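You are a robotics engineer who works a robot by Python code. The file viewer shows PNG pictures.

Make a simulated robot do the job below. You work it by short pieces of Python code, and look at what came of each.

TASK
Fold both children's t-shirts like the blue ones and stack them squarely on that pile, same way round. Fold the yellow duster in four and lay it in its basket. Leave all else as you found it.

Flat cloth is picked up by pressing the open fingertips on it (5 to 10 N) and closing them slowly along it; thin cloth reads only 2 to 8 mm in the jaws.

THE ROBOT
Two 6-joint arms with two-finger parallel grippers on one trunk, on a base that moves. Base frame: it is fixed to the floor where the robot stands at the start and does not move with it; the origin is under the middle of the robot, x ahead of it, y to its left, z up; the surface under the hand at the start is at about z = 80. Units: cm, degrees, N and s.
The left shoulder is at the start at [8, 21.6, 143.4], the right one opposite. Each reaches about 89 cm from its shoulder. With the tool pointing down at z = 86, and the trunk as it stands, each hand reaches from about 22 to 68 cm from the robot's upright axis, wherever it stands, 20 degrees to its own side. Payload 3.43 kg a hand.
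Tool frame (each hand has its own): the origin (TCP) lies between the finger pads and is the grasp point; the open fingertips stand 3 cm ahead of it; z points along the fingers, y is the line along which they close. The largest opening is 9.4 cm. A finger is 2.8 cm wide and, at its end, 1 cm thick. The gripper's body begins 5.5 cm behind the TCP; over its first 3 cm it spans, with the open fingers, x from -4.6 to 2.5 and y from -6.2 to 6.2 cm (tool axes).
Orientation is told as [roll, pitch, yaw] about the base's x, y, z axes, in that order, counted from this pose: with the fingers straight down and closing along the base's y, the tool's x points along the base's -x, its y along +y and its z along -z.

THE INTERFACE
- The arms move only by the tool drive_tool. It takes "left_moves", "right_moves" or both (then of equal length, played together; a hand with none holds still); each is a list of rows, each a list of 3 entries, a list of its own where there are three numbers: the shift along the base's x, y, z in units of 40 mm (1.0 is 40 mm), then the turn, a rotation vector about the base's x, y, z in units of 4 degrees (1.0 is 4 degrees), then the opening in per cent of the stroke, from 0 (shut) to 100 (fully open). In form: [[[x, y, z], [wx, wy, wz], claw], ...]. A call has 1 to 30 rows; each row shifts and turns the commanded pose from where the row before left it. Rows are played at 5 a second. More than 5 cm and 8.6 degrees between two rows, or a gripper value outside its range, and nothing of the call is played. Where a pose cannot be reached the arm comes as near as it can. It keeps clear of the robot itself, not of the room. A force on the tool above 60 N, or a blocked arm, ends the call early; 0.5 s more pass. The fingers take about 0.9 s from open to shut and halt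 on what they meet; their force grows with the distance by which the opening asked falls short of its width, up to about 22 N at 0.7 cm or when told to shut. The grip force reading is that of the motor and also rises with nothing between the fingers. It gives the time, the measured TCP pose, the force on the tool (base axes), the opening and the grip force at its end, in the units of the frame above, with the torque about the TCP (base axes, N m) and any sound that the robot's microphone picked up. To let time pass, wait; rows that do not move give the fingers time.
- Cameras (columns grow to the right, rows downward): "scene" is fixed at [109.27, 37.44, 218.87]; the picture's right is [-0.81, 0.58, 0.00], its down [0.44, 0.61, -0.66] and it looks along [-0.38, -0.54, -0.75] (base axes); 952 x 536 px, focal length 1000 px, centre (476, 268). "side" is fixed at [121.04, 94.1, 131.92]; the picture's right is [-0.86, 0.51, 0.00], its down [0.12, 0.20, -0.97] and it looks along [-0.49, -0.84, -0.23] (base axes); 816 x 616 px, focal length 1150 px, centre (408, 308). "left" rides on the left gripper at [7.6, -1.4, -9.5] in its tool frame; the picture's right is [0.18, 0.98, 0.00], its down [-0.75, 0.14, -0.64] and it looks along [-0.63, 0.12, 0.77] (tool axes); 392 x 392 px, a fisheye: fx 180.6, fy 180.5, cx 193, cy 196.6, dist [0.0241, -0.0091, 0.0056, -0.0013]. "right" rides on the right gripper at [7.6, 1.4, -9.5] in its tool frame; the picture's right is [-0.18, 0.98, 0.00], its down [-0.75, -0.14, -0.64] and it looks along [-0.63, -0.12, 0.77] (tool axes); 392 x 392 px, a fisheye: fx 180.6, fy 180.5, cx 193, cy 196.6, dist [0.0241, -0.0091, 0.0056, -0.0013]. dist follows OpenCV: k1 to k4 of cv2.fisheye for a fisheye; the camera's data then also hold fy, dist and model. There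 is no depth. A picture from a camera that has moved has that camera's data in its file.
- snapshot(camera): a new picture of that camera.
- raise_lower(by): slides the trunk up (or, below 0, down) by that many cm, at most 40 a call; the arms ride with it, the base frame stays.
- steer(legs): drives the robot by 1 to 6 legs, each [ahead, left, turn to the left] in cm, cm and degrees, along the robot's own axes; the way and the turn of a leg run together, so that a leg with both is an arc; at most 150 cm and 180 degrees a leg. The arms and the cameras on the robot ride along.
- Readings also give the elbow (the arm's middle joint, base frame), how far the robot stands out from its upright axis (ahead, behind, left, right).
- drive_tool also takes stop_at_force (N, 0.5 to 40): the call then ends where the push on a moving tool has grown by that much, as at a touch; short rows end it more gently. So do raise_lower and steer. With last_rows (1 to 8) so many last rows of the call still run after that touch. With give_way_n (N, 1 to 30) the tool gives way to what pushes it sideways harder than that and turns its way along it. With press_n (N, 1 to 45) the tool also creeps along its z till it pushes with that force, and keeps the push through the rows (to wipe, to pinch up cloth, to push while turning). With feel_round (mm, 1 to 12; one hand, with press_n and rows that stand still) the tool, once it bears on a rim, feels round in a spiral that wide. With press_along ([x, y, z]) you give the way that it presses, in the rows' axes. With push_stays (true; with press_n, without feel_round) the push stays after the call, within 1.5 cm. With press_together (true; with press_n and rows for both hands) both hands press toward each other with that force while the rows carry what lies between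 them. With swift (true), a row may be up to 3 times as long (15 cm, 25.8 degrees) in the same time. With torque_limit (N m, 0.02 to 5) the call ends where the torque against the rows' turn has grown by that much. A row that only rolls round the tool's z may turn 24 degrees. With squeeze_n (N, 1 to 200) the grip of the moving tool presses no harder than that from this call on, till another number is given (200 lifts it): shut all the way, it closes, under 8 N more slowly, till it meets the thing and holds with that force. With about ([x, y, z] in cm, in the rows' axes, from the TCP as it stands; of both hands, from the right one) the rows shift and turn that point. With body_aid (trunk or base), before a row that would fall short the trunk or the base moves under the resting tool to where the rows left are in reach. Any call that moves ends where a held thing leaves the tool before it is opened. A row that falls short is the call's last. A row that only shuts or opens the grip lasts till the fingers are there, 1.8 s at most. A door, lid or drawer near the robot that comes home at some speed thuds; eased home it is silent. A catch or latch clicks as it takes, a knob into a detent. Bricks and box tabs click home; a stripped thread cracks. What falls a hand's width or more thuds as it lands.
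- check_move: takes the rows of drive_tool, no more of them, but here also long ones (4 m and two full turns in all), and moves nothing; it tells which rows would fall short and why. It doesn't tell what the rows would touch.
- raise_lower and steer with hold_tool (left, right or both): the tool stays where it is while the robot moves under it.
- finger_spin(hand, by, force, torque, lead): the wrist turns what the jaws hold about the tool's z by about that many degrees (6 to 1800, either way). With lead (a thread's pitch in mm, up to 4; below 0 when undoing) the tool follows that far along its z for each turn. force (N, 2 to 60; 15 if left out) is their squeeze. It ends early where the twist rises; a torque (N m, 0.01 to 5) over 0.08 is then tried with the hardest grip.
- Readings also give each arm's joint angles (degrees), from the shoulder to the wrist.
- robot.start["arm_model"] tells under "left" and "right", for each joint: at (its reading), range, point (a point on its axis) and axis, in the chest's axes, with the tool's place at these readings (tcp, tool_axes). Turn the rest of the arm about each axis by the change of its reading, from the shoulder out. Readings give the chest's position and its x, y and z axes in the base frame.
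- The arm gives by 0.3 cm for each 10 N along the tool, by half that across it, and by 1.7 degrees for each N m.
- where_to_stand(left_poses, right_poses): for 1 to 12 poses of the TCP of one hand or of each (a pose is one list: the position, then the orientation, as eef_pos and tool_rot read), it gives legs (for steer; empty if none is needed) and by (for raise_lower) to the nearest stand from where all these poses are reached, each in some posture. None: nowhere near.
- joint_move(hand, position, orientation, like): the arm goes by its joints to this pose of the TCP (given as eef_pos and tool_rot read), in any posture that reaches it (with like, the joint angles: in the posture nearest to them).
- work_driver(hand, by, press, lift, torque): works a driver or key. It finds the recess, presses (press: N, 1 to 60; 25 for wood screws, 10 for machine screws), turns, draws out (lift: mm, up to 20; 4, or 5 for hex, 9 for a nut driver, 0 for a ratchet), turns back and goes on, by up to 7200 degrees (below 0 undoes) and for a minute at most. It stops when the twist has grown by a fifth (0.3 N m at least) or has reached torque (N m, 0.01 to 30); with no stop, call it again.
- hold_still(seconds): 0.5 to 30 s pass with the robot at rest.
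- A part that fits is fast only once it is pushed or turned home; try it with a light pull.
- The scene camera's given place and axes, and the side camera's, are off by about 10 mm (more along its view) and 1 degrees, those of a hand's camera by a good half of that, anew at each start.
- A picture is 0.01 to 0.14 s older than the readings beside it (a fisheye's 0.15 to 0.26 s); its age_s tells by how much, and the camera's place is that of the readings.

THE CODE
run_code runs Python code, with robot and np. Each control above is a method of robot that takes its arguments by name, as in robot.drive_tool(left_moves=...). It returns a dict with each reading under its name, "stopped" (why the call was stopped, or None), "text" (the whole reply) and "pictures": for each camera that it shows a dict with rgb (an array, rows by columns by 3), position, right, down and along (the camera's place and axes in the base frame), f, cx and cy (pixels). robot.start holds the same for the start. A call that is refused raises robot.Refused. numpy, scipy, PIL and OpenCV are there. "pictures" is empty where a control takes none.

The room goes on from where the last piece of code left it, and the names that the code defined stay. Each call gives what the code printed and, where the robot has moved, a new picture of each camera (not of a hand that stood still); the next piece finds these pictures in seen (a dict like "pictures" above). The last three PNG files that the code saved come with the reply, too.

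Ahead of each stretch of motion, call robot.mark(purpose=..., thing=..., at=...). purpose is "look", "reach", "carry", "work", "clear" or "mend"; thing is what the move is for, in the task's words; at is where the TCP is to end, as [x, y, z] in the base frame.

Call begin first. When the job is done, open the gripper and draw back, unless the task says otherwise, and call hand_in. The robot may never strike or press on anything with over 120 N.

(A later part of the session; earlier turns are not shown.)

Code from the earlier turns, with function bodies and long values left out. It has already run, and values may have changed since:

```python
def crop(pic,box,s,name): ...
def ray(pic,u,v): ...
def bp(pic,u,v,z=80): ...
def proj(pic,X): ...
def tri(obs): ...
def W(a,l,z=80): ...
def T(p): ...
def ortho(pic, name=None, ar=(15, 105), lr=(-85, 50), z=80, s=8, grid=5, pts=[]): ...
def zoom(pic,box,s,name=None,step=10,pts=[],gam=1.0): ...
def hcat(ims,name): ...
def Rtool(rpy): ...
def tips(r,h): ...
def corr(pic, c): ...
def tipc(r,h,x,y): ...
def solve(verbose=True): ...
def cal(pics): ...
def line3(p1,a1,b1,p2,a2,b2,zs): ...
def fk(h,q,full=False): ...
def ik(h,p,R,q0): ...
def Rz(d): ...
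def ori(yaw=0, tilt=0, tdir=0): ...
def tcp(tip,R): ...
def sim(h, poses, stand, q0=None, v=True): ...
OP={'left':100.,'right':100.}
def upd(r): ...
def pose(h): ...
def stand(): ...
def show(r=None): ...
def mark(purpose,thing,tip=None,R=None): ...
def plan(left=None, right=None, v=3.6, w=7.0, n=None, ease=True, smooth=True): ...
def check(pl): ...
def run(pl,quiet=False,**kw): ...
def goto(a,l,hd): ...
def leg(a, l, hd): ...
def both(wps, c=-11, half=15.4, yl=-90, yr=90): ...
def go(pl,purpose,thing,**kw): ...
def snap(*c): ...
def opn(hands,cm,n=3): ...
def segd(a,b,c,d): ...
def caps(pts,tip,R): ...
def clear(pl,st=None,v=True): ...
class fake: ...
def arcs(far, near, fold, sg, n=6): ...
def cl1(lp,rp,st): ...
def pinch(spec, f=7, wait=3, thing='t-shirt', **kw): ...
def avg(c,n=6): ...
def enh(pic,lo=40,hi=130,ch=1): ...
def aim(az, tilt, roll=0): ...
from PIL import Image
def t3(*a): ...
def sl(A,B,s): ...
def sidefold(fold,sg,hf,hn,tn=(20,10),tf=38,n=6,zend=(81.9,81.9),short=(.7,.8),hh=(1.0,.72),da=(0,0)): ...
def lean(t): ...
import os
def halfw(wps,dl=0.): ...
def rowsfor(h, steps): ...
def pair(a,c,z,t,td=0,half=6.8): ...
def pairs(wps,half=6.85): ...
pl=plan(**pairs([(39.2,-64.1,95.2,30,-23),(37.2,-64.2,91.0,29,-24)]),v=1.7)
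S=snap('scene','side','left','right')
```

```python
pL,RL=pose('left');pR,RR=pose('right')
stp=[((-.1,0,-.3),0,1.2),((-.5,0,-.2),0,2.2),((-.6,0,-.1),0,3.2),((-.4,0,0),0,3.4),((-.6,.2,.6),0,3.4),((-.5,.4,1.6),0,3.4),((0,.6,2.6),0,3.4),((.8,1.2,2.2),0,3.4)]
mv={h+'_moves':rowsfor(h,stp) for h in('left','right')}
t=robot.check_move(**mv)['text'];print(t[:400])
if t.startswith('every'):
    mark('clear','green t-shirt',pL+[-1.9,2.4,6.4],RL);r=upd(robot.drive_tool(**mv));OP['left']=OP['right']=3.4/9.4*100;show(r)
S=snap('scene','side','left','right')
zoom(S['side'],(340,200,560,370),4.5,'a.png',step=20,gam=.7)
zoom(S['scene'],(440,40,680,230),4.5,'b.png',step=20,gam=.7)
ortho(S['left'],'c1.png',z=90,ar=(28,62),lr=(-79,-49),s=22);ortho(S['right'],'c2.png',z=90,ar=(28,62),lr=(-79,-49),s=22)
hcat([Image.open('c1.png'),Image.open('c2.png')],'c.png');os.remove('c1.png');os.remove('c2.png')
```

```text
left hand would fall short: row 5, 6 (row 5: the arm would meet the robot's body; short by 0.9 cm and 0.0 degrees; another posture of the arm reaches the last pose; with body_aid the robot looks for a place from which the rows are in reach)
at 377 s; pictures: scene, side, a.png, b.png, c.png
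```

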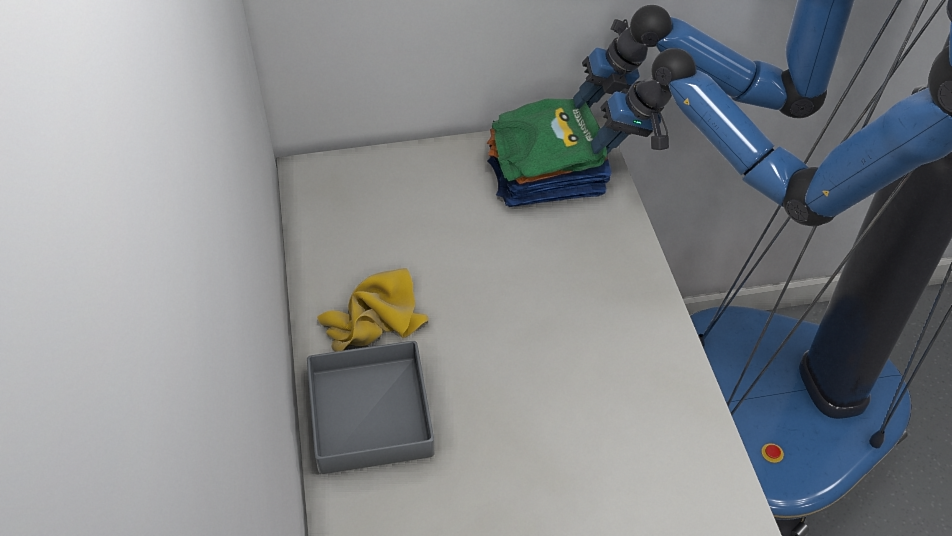

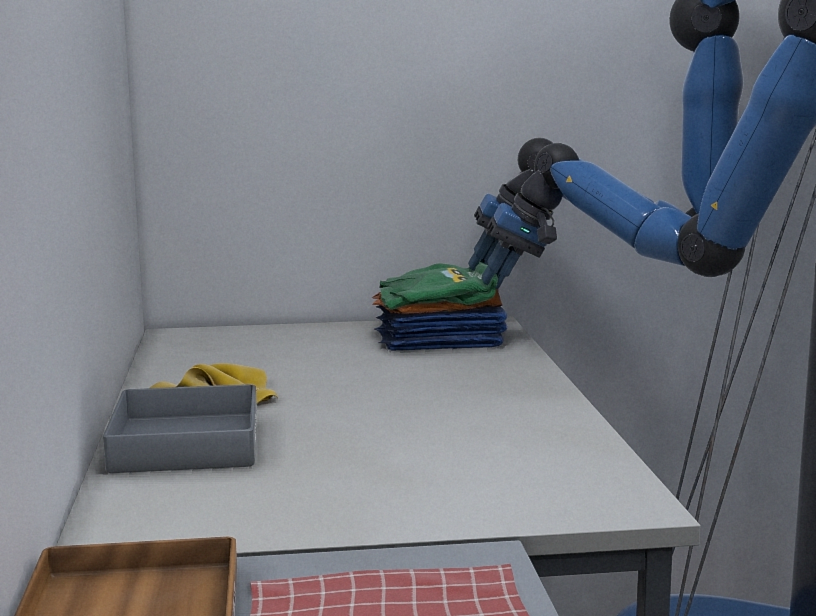

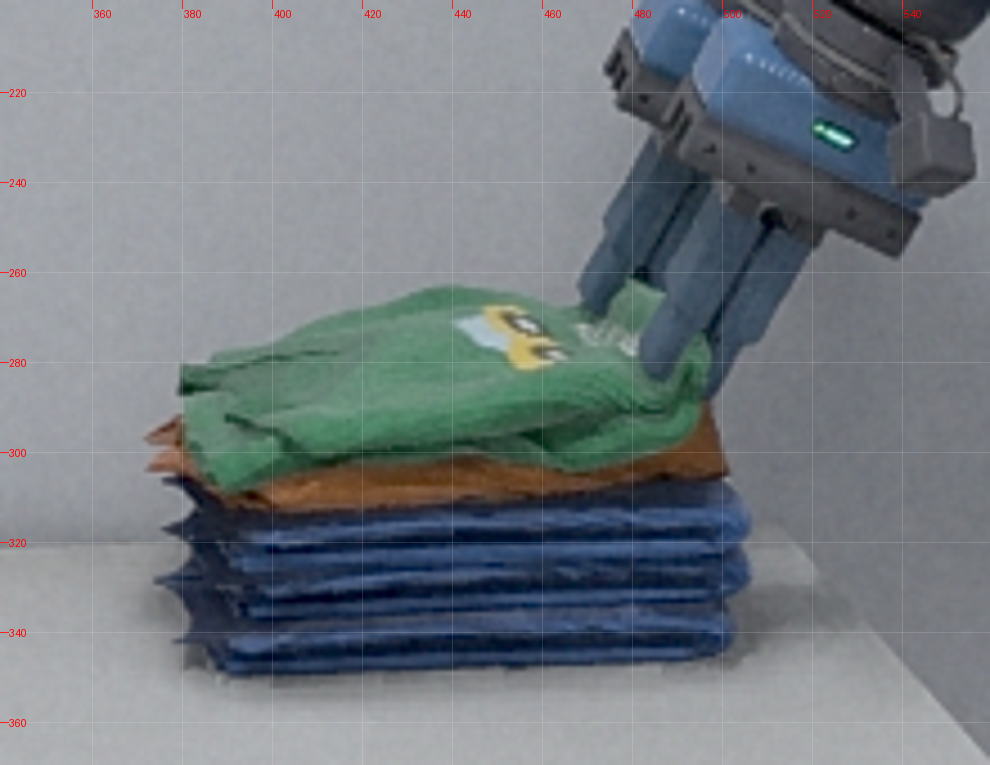

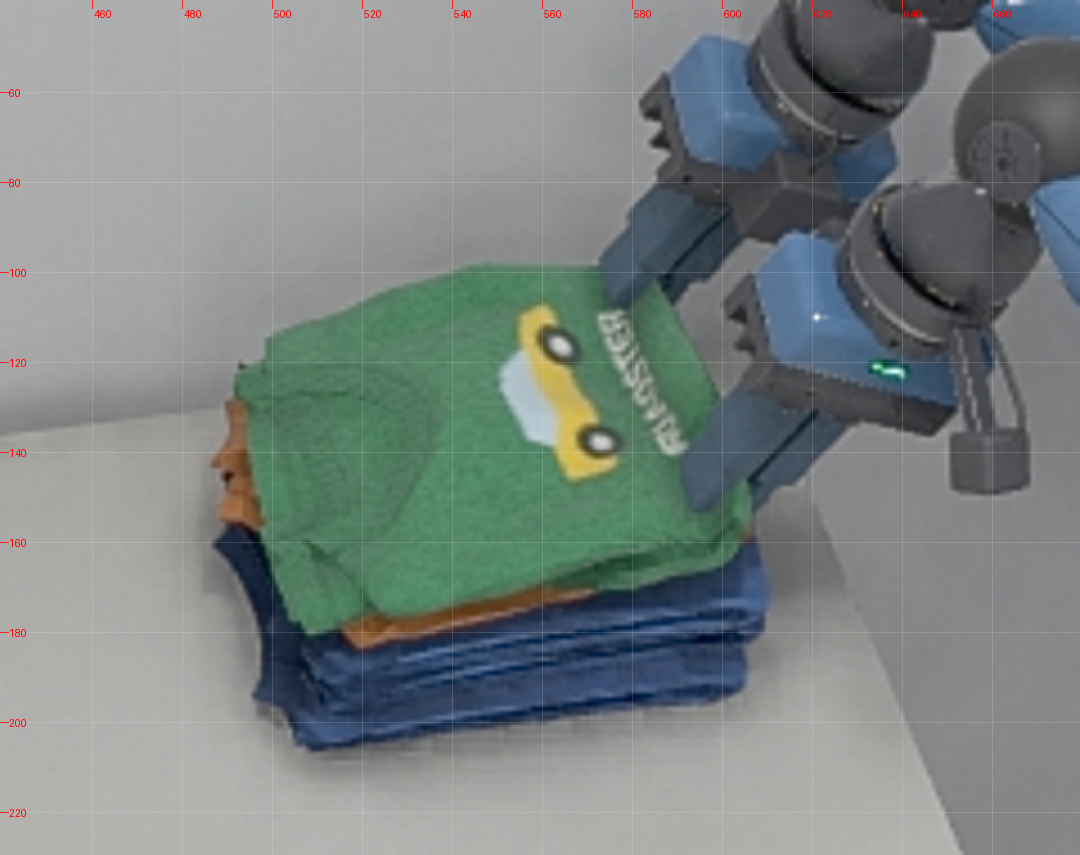

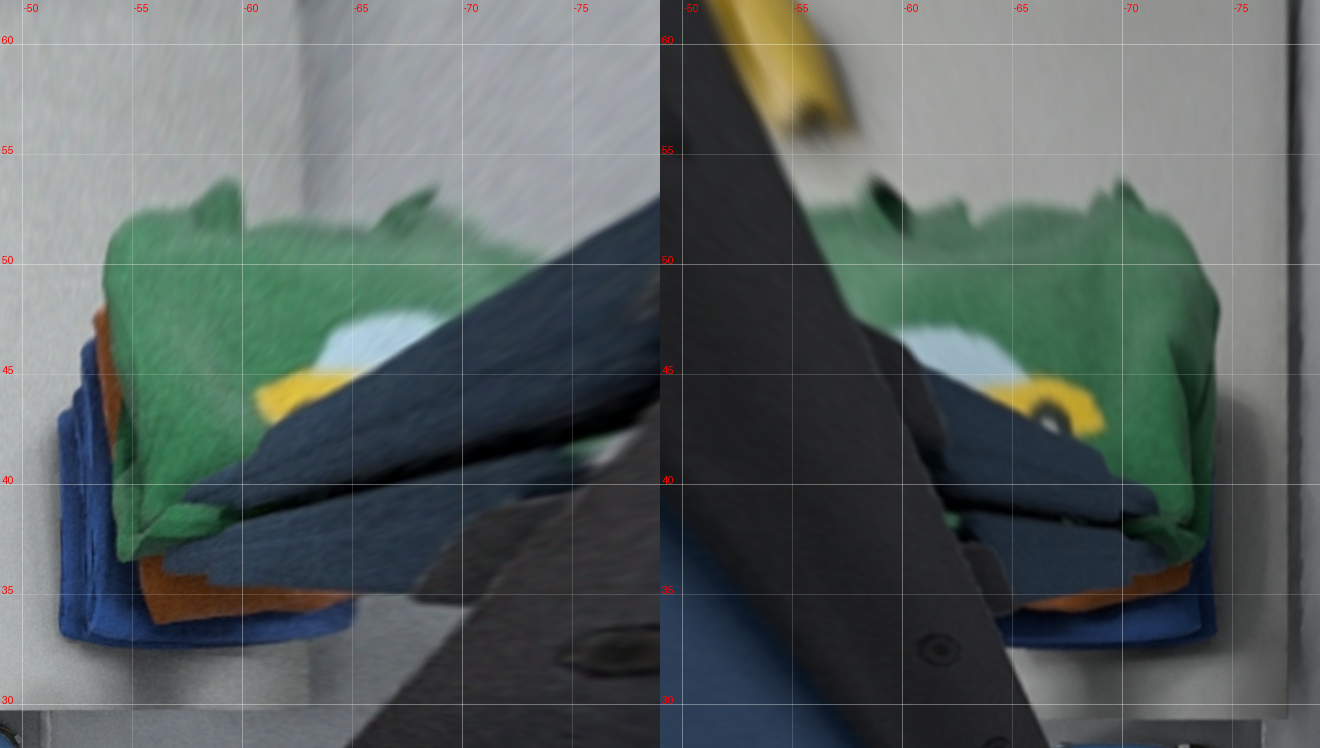

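```python
wps=[(37.0,-64.2,90.7,28,-25,1.3),(36.4,-64.2,90.5,26.5,-27,2.4),(35.7,-64.2,90.4,25,-29,3.3),(35.3,-64.2,90.4,24,-30,3.4),(34.8,-64,91,23,-32,3.4),(34.5,-63.5,92.8,23,-32,3.4),(35,-62.5,95.5,24,-30,3.4),(37,-60.5,97.5,26,-26,3.4)]
w=pairs([x[:5] for x in wps]);w={h:[(p,R,x[5]) for (p,R),x in zip(w[h],wps)] for h in w}
pl=plan(**w,v=1.1,w=4,ease=False);clear(pl)
r=go(pl,'clear','green t-shirt')
S=snap('scene','side','left','right')
zoom(S['side'],(340,200,560,370),4.5,'a.png',step=20,gam=.7)
zoom(S['scene'],(440,40,680,230),4.5,'b.png',step=20,gam=.7)
ortho(S['left'],'c1.png',z=90,ar=(28,62),lr=(-79,-49),s=22);ortho(S['right'],'c2.png',z=90,ar=(28,62),lr=(-79,-49),s=22)
hcat([Image.open('c1.png'),Image.open('c2.png')],'c.png');os.remove('c1.png');os.remove('c2.png')
```

```text
clear [4, 4, 4, 4, 4, 4, 4, 4, 4, 4, 4, 4]
left err max 0.0 dq max [1. 0. 2. 2. 2. 1.] end q [ -52.   20.  107.  -11. -103.  -43.]
right err max 0.0 dq max [1. 1. 2. 1. 3. 1.] end q [  10.   -2.  137.   -7. -109. -104.]
left tip [ 37.  -53.6  97.5] z [ 0.39 -0.19 -0.9 ] x [ 0.05  0.98 -0.19] open 3.41 gf 0.0 F [0.1, -0.1, -0.8] q [ -52.   20.  107.  -11. -103.  -43.]
right tip [ 37.  -67.4  97.5] z [ 0.39 -0.19 -0.9 ] x [-0.04 -0.98  0.19] open 3.32 gf 0.0 F [-0.4, -0.1, 1.0] q [  10.   -2.  137.   -7. -109. -104.]
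stand [ -7.2 -36.5  -0.2 135.4] t 380.2
at 380 s; pictures: scene, right, left, side, a.png, b.png, c.png
```

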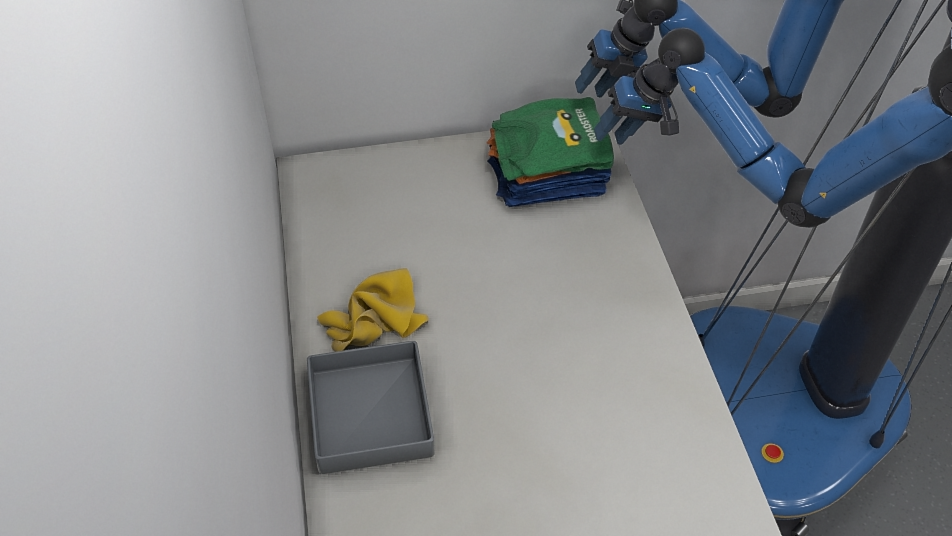

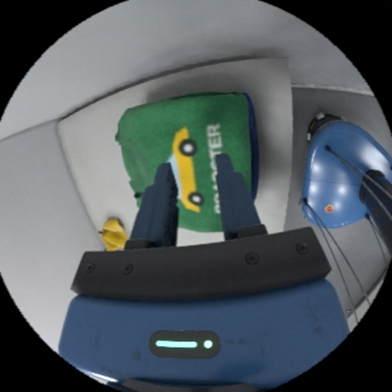

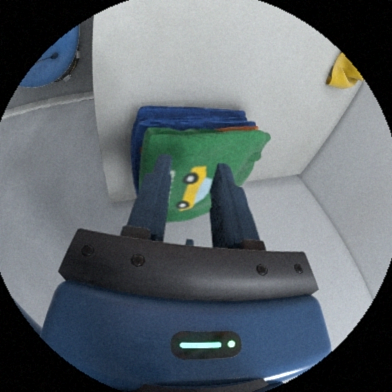

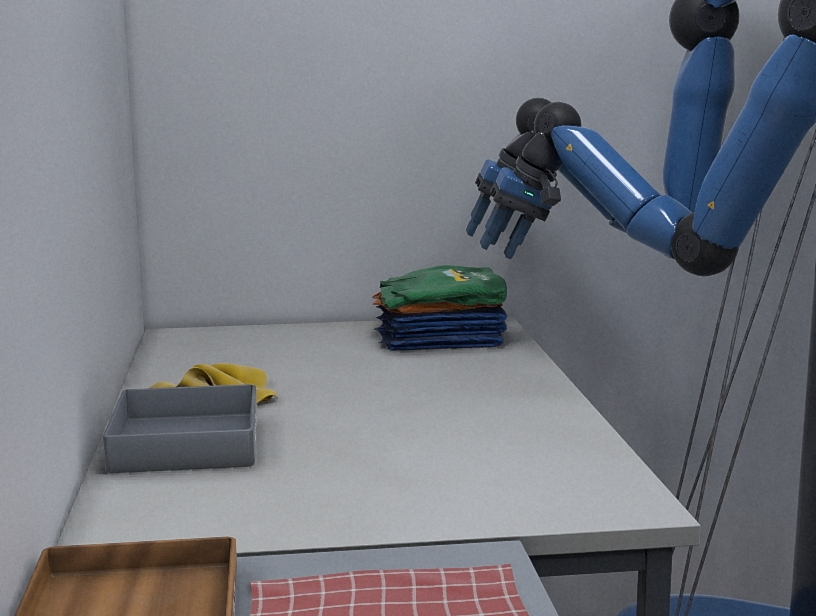

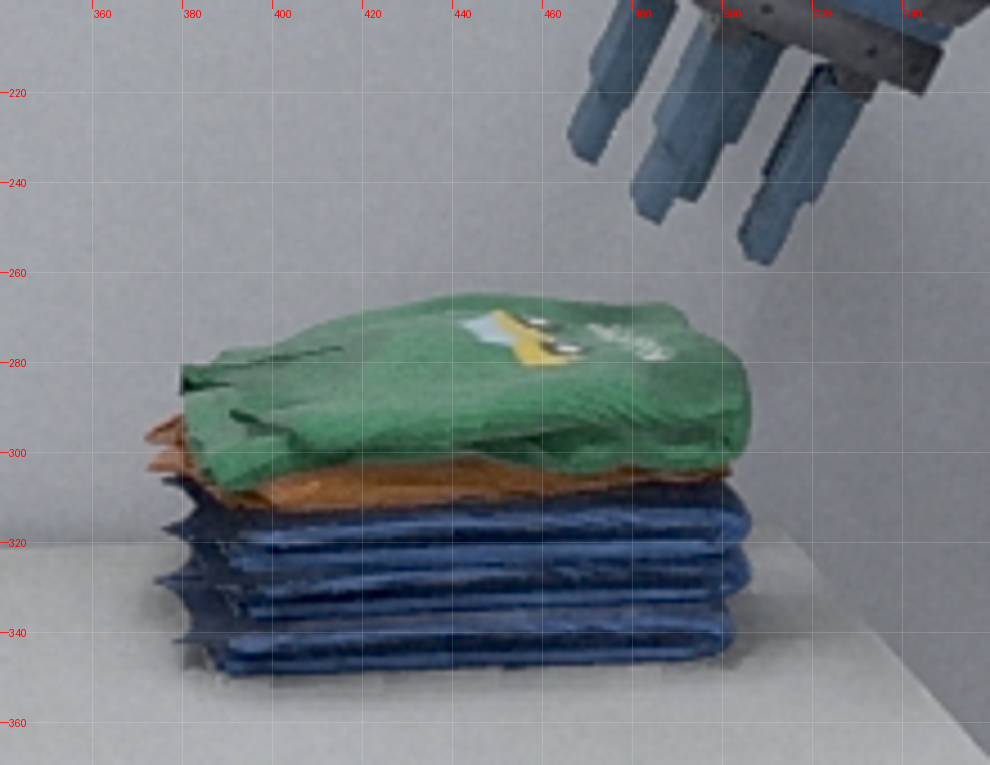

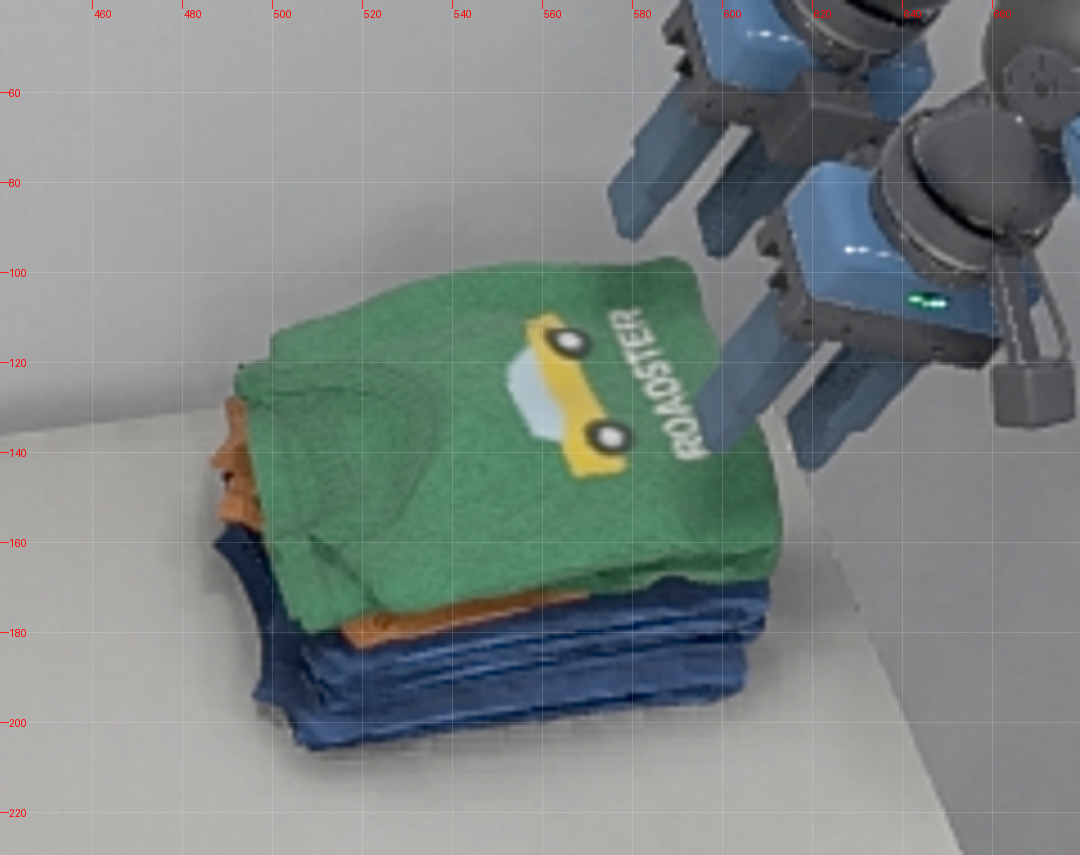

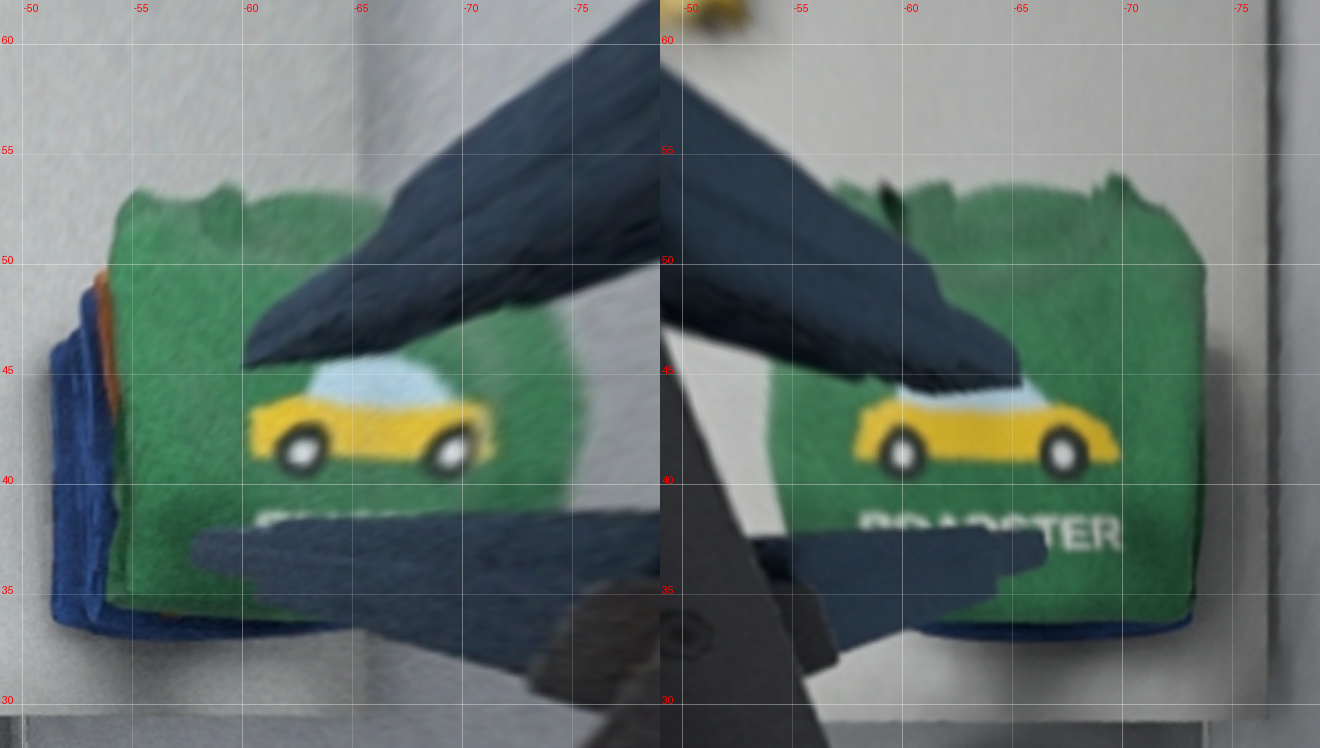

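```python
A1=avg('scene',8);A2=avg('side',8)
g=lambda x,c:x if isinstance(x,dict) else dict(S[c],rgb=x)
A1=g(A1,'scene');A2=g(A2,'side')
zoom(A1,(305,255,445,360),9,'a.png',step=10,gam=.9)
zoom(A2,(140,350,290,415),9,'b.png',step=10,gam=.7)
ortho(A1,'c.png',z=81.5,ar=(70,98),lr=(-50,-20),s=32)
```

```text
at 380 s; pictures: a.png, b.png, c.png
```

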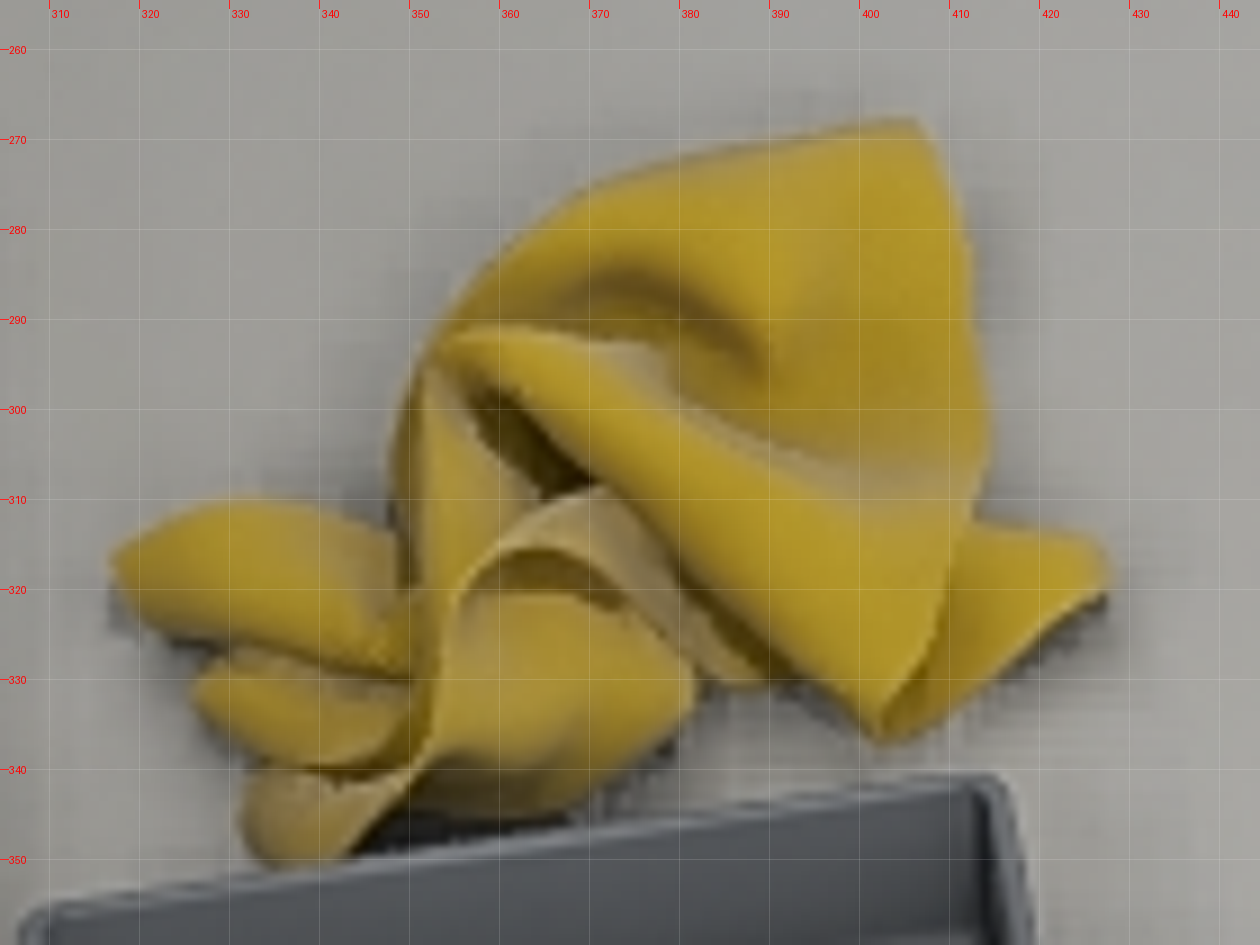

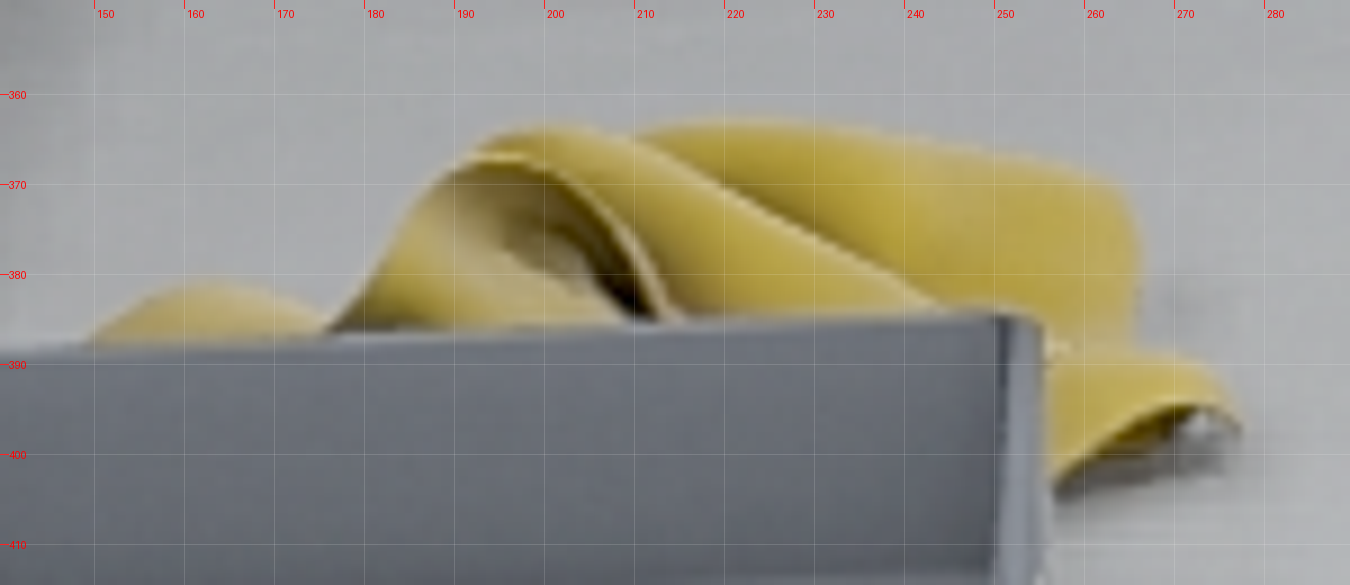

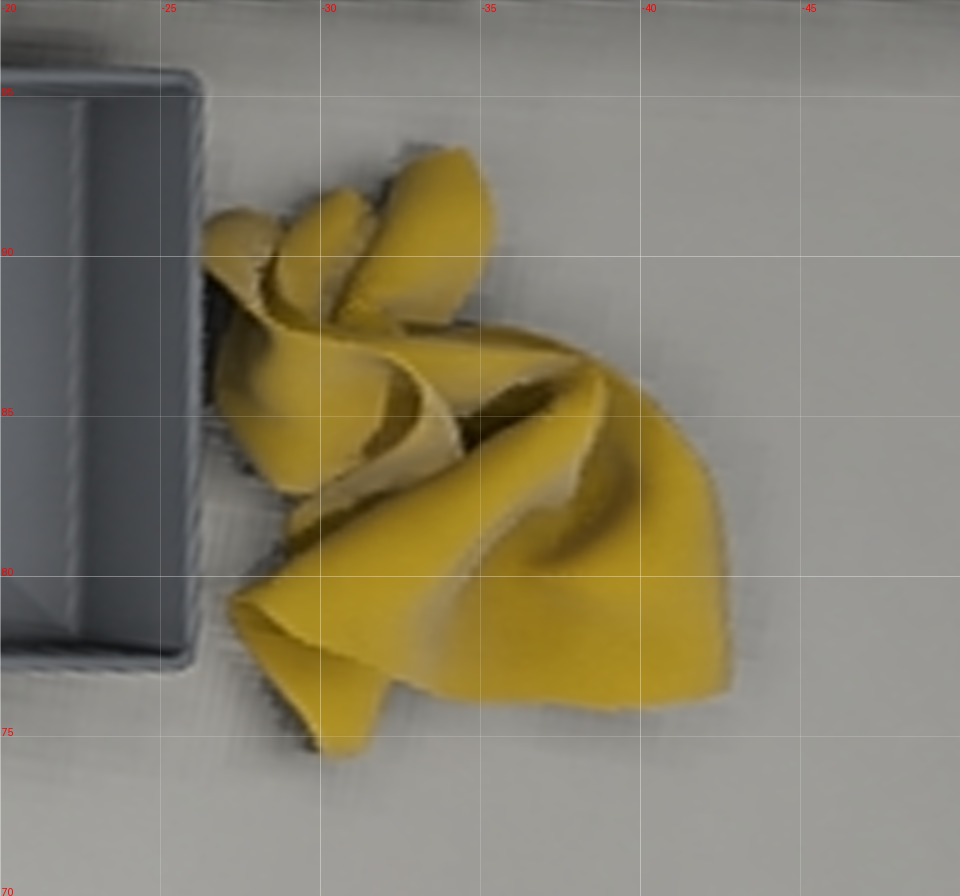

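```python
p,R=pose('right');mark('reach','yellow duster',p+[18,11.5,0],R)
r=upd(robot.steer(legs=[leg(11,-25,0)]));show(r)
pl=plan(left=[((56,-25,98),ori(-70,26,-25),4.5),((55,-8,97),aim(-35,40,-30),5.5)],right=[((66,-42,94),ori(45,17,0),4.5),((74.3,-31.3,84.2),ori(0,5,0),5.6)]);clear(pl)
r=go(pl,'reach','yellow duster')
S=snap('scene','side','left','right')
zoom(S['right'],(90,90,310,260),5,'a.png',step=10,gam=.8)
ortho(S['right'],'b.png',z=80.8,ar=(68,84),lr=(-40,-22),s=44)
zoom(S['side'],(200,330,320,420),8,'c.png',step=10,gam=.7)
```

```text
left tip [ 55.4 -41.8  97.4] z [ 0.39 -0.19 -0.9 ] x [ 0.04  0.98 -0.19] open 3.41 gf 0.0 F [0.5, 0.7, 0.3] q [ -52.   20.  107.  -11. -103.  -43.]
right tip [ 55.5 -55.6  97.4] z [ 0.39 -0.19 -0.9 ] x [-0.04 -0.98  0.19] open 3.32 gf 0.1 F [0.2, 0.4, 1.0] q [  10.   -2.  137.   -7. -109. -104.]
stand [ 1.110e+01 -2.490e+01  1.000e-01  1.354e+02] t 382.9
clear [4, 4, 4, 5, 5, 6, 7, 9, 10, 11, 12, 14, 16, 18, 20, 22, 22]
left err max 0.0 dq max [7. 3. 3. 5. 2. 4.] end q [  9. -12. 138.  27. -95. -65.]
right err max 0.0 dq max [3. 3. 8. 1. 3. 9.] end q [-16.  34.  63.  -1. -92.  16.]
left tip [54.9 -8.1 97.1] z [ 0.53 -0.37 -0.77] x [-0.26  0.79 -0.55] open 5.52 gf 0.0 F [0.2, -0.6, 0.6] q [  9. -12. 138.  27. -95. -65.]
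right tip [ 74.2 -31.3  84.2] z [ 0.09 -0.   -1.  ] x [-1.    0.   -0.09] open 5.52 gf 0.1 F [-1.7, 0.7, 1.3] q [-16.  34.  63.  -2. -92.  16.]
stand [ 1.100e+01 -2.500e+01  1.000e-01  1.354e+02] t 386.8
at 387 s; pictures: scene, right, left, side, a.png, b.png, c.png
```

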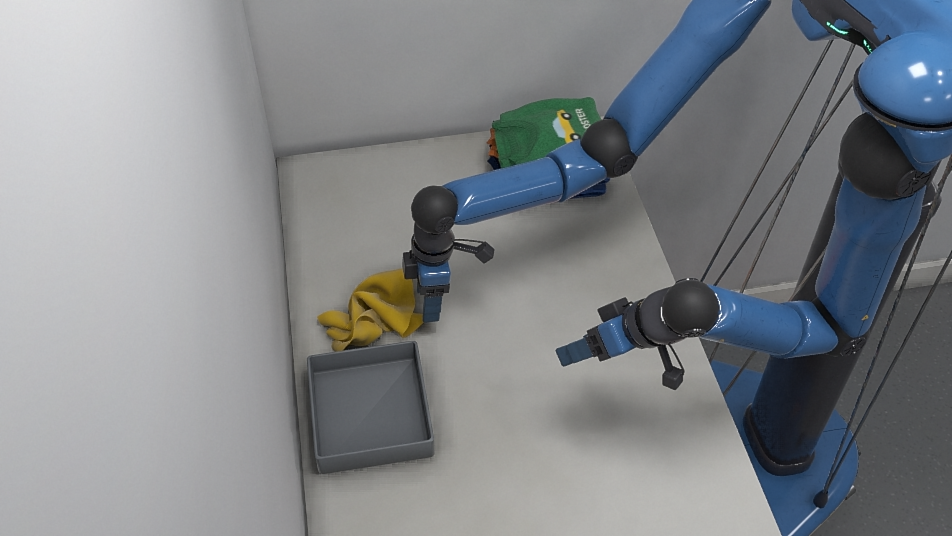

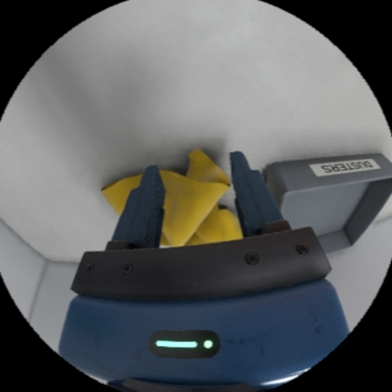

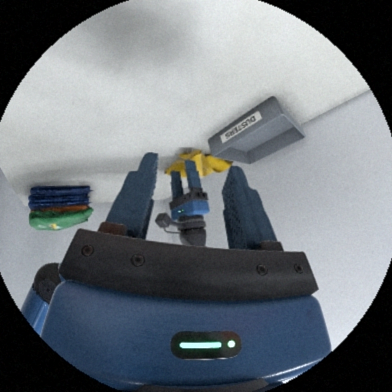

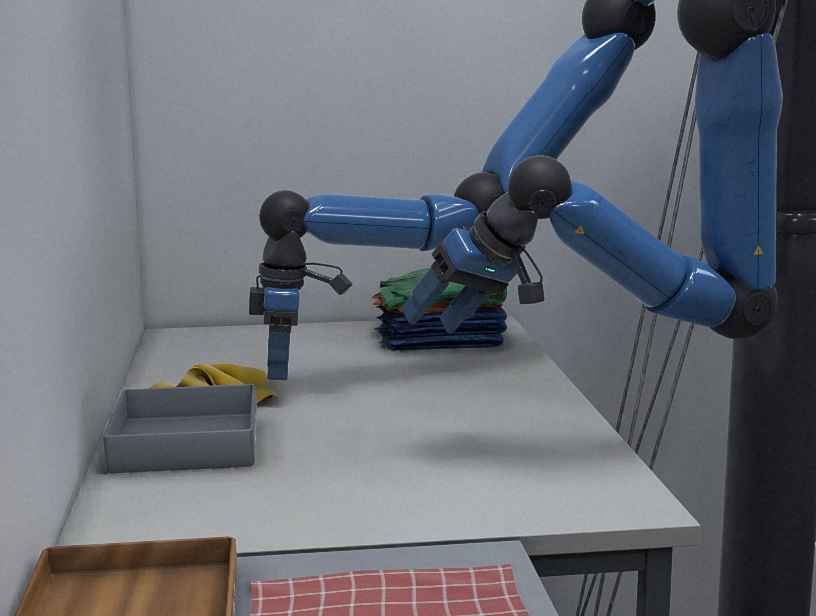

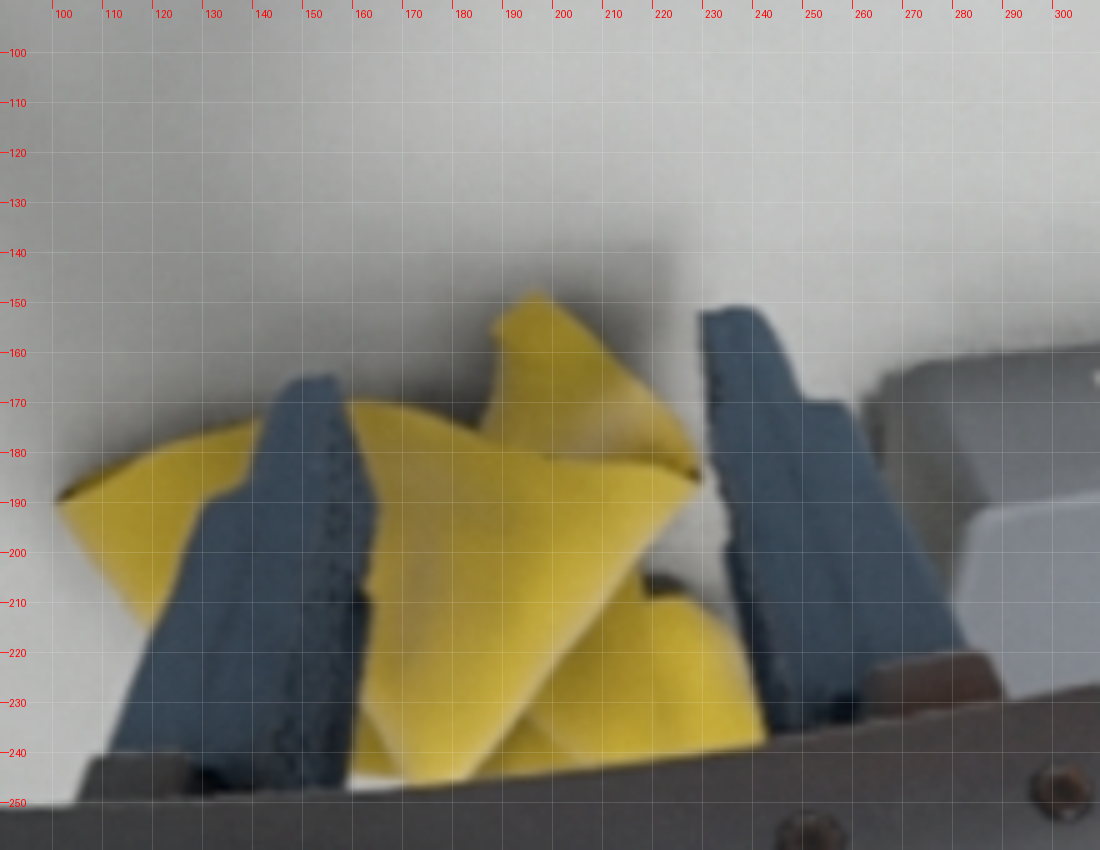

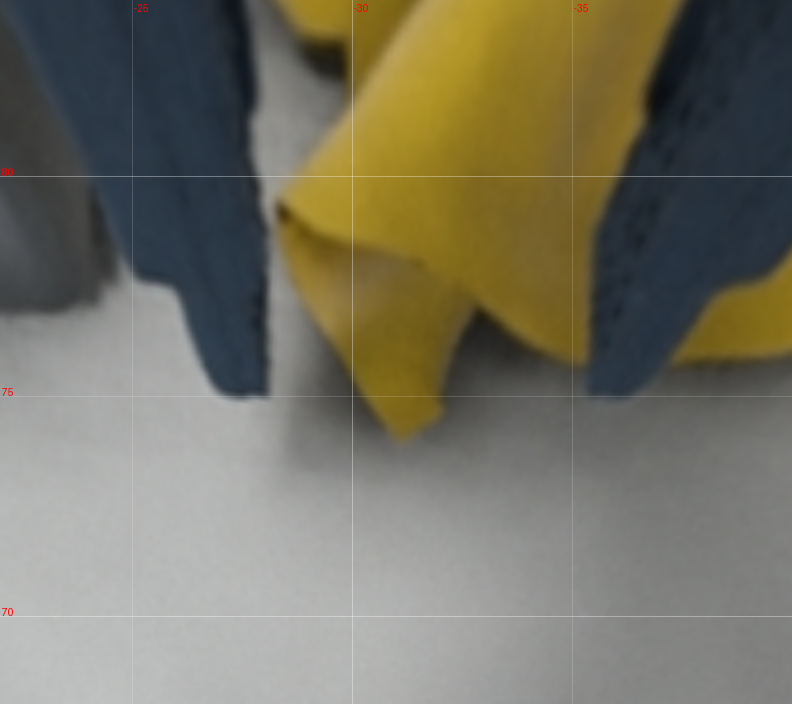

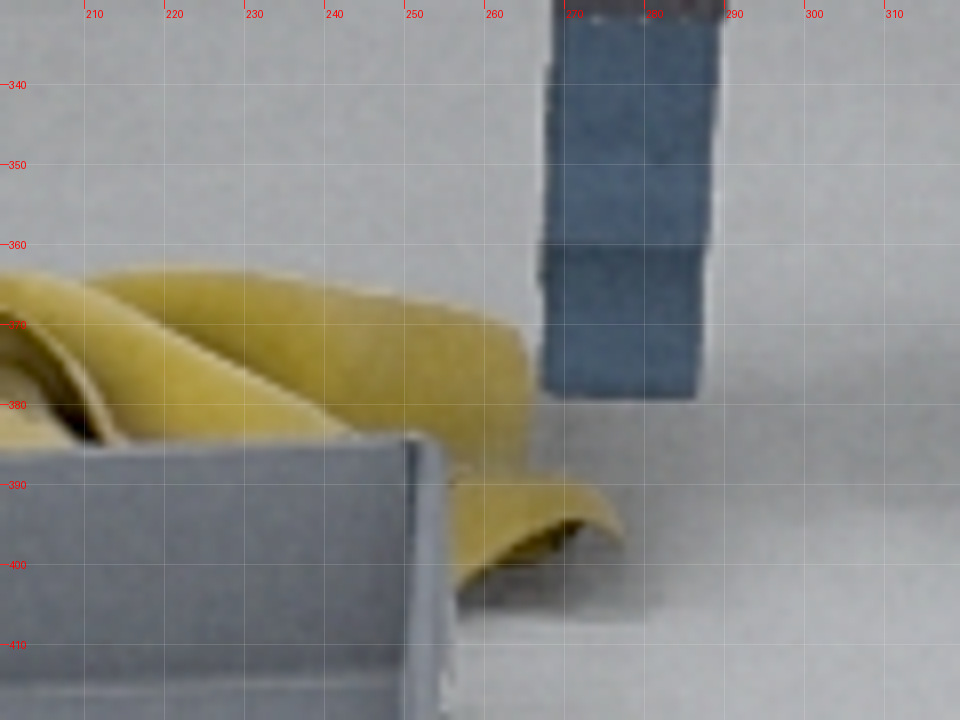

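```python
pl=plan(right=[((75.2,-30.9,82.4),ori(0,3,0),4.0)],n=3,ease=False);go(pl,'reach','yellow duster',quiet=True)
r=pinch({'right':((0,0,-2.0),(0,0,0))},f=6,thing='yellow duster')
S=snap('scene','side','right')
zoom(S['right'],(90,90,310,260),5,'a.png',step=10,gam=.8)
zoom(S['scene'],(305,255,465,360),6,'b.png',step=10,gam=.8)
```

```text
left tip [54.8 -8.1 97.1] z [ 0.53 -0.37 -0.77] x [-0.25  0.79 -0.55] open 5.52 gf 0.0 F [0.1, -0.8, 0.5] q [  9. -12. 138.  27. -95. -65.]
right tip [ 75.2 -30.9  80.1] z [ 0.06 -0.   -1.  ] x [-1.    0.   -0.06] open 0.87 gf 13.5 F [-1.0, 0.2, 6.2] q [-16.  39.  47.  -1. -83.  16.]
stand [ 1.090e+01 -2.500e+01  1.000e-01  1.354e+02] t 392.5
at 393 s; pictures: scene, right, side, a.png, b.png
```

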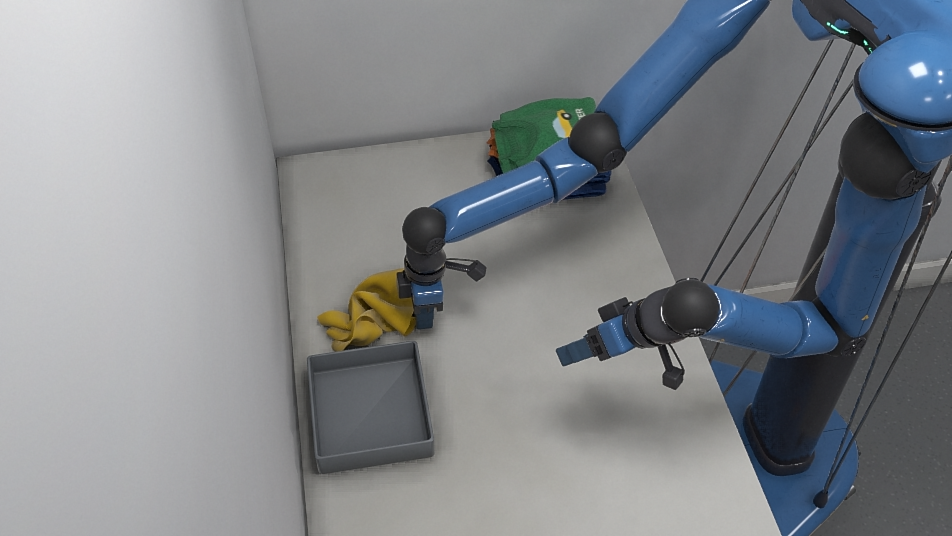

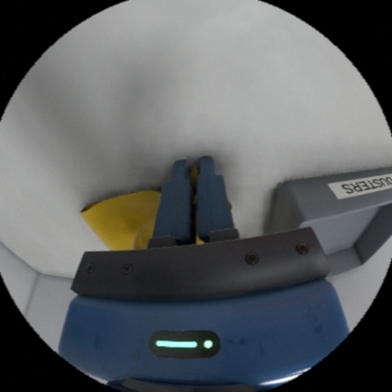

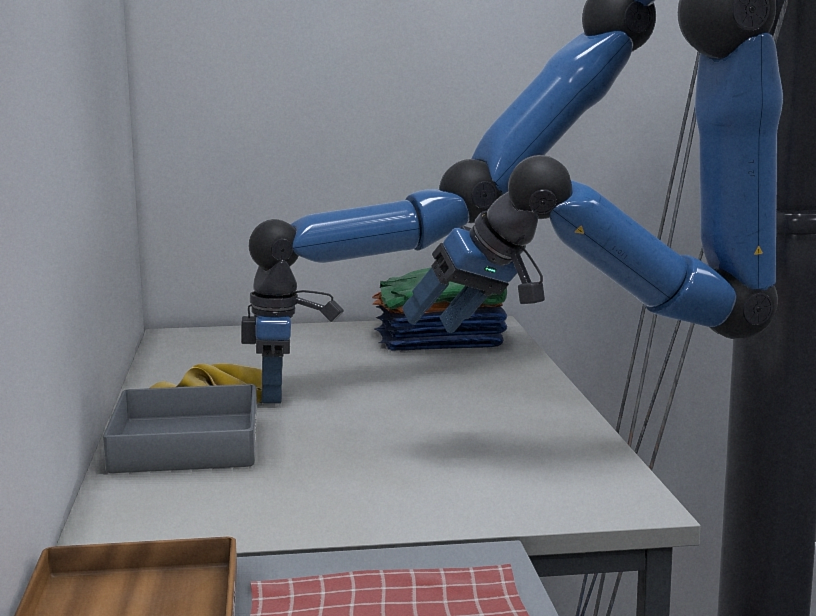

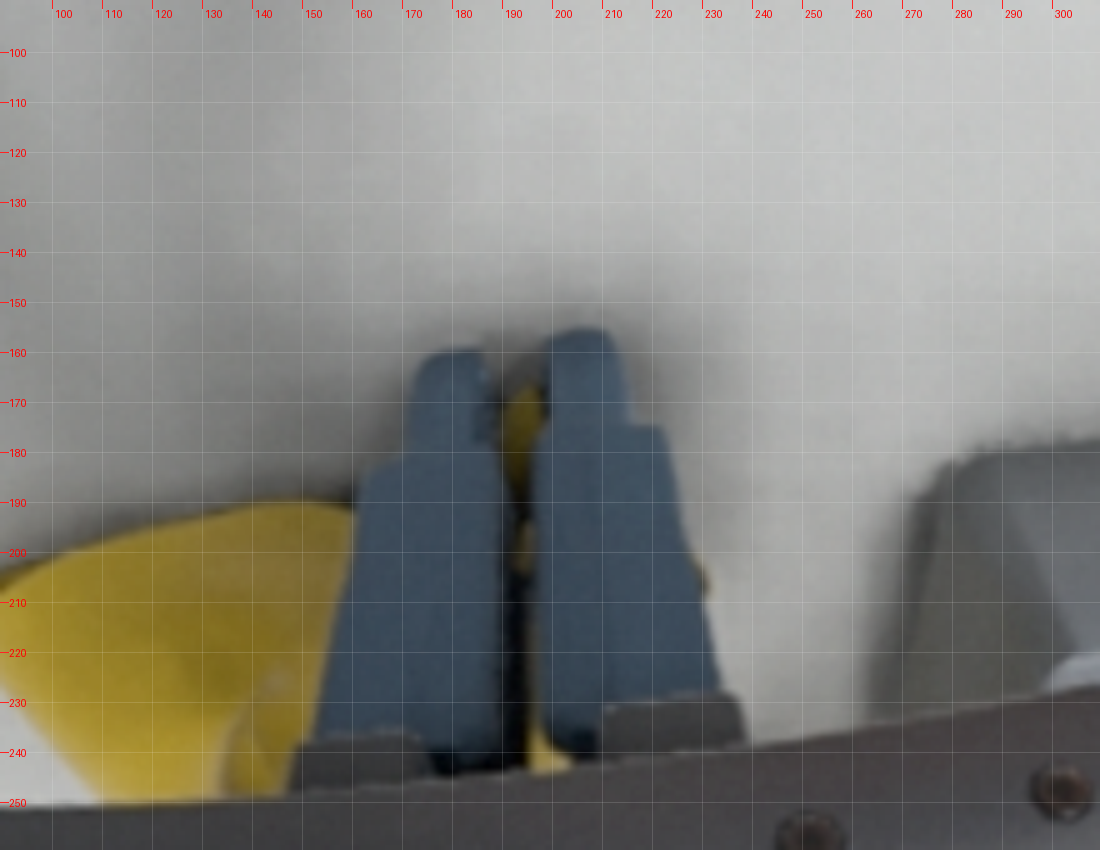

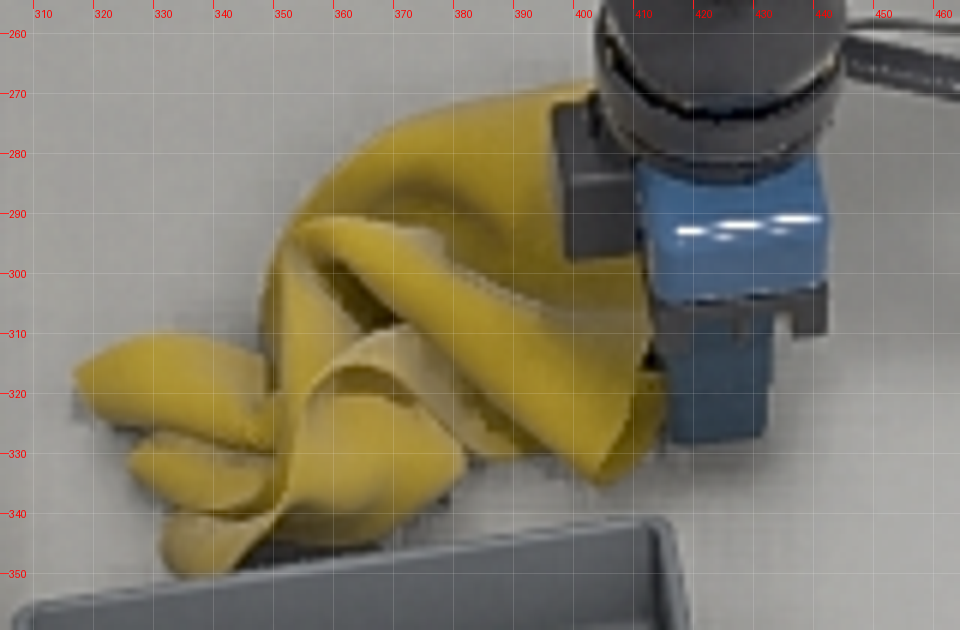

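```python
pl=plan(right=[((73.5,-32.5,86),ori(0,12,0)),((71,-35,100),ori(0,30,0)),((68,-35,112),ori(0,48,0)),((67,-34,121),ori(0,60,0))],v=3.2);clear(pl)
r=go(pl,'carry','yellow duster');upd(robot.hold_still(seconds=.6))
S=snap('scene','side','left','right')
zoom(S['side'],(230,80,430,430),3,'a.png',step=20,gam=.8)
zoom(S['scene'],(380,90,580,360),4,'b.png',step=20,gam=.8)
hcat([zoom(S['left'],(90,40,300,280),3.5,None,step=20,gam=.8),zoom(S['right'],(90,0,300,240),3.5,None,step=20,gam=.8)],'c.png')
```

```text
clear [23, 23, 22, 22, 22, 22, 23, 23, 24, 24, 24, 24, 25, 25, 25, 25]
left err max 0.0 dq max [0. 0. 0. 0. 0. 0.] end q [  9. -12. 138.  27. -95. -65.]
right err max 0.0 dq max [ 1.  5. 13.  2.  4.  1.] end q [ -24.   23.  140.  -22. -104.    7.]
left tip [54.9 -8.1 97.1] z [ 0.53 -0.37 -0.77] x [-0.26  0.79 -0.55] open 5.52 gf 0.0 F [0.7, -0.8, -1.2] q [  9. -12. 138.  27. -95. -65.]
right tip [ 67.  -33.9 120.9] z [ 0.86  0.   -0.5 ] x [-0.5  -0.01 -0.86] open 0.78 gf 11.3 F [-1.6, -1.0, 2.1] q [ -24.   23.  140.  -21. -104.    7.]
stand [ 1.100e+01 -2.500e+01  1.000e-01  1.354e+02] t 395.9
at 397 s; pictures: scene, right, side, a.png, b.png, c.png
```

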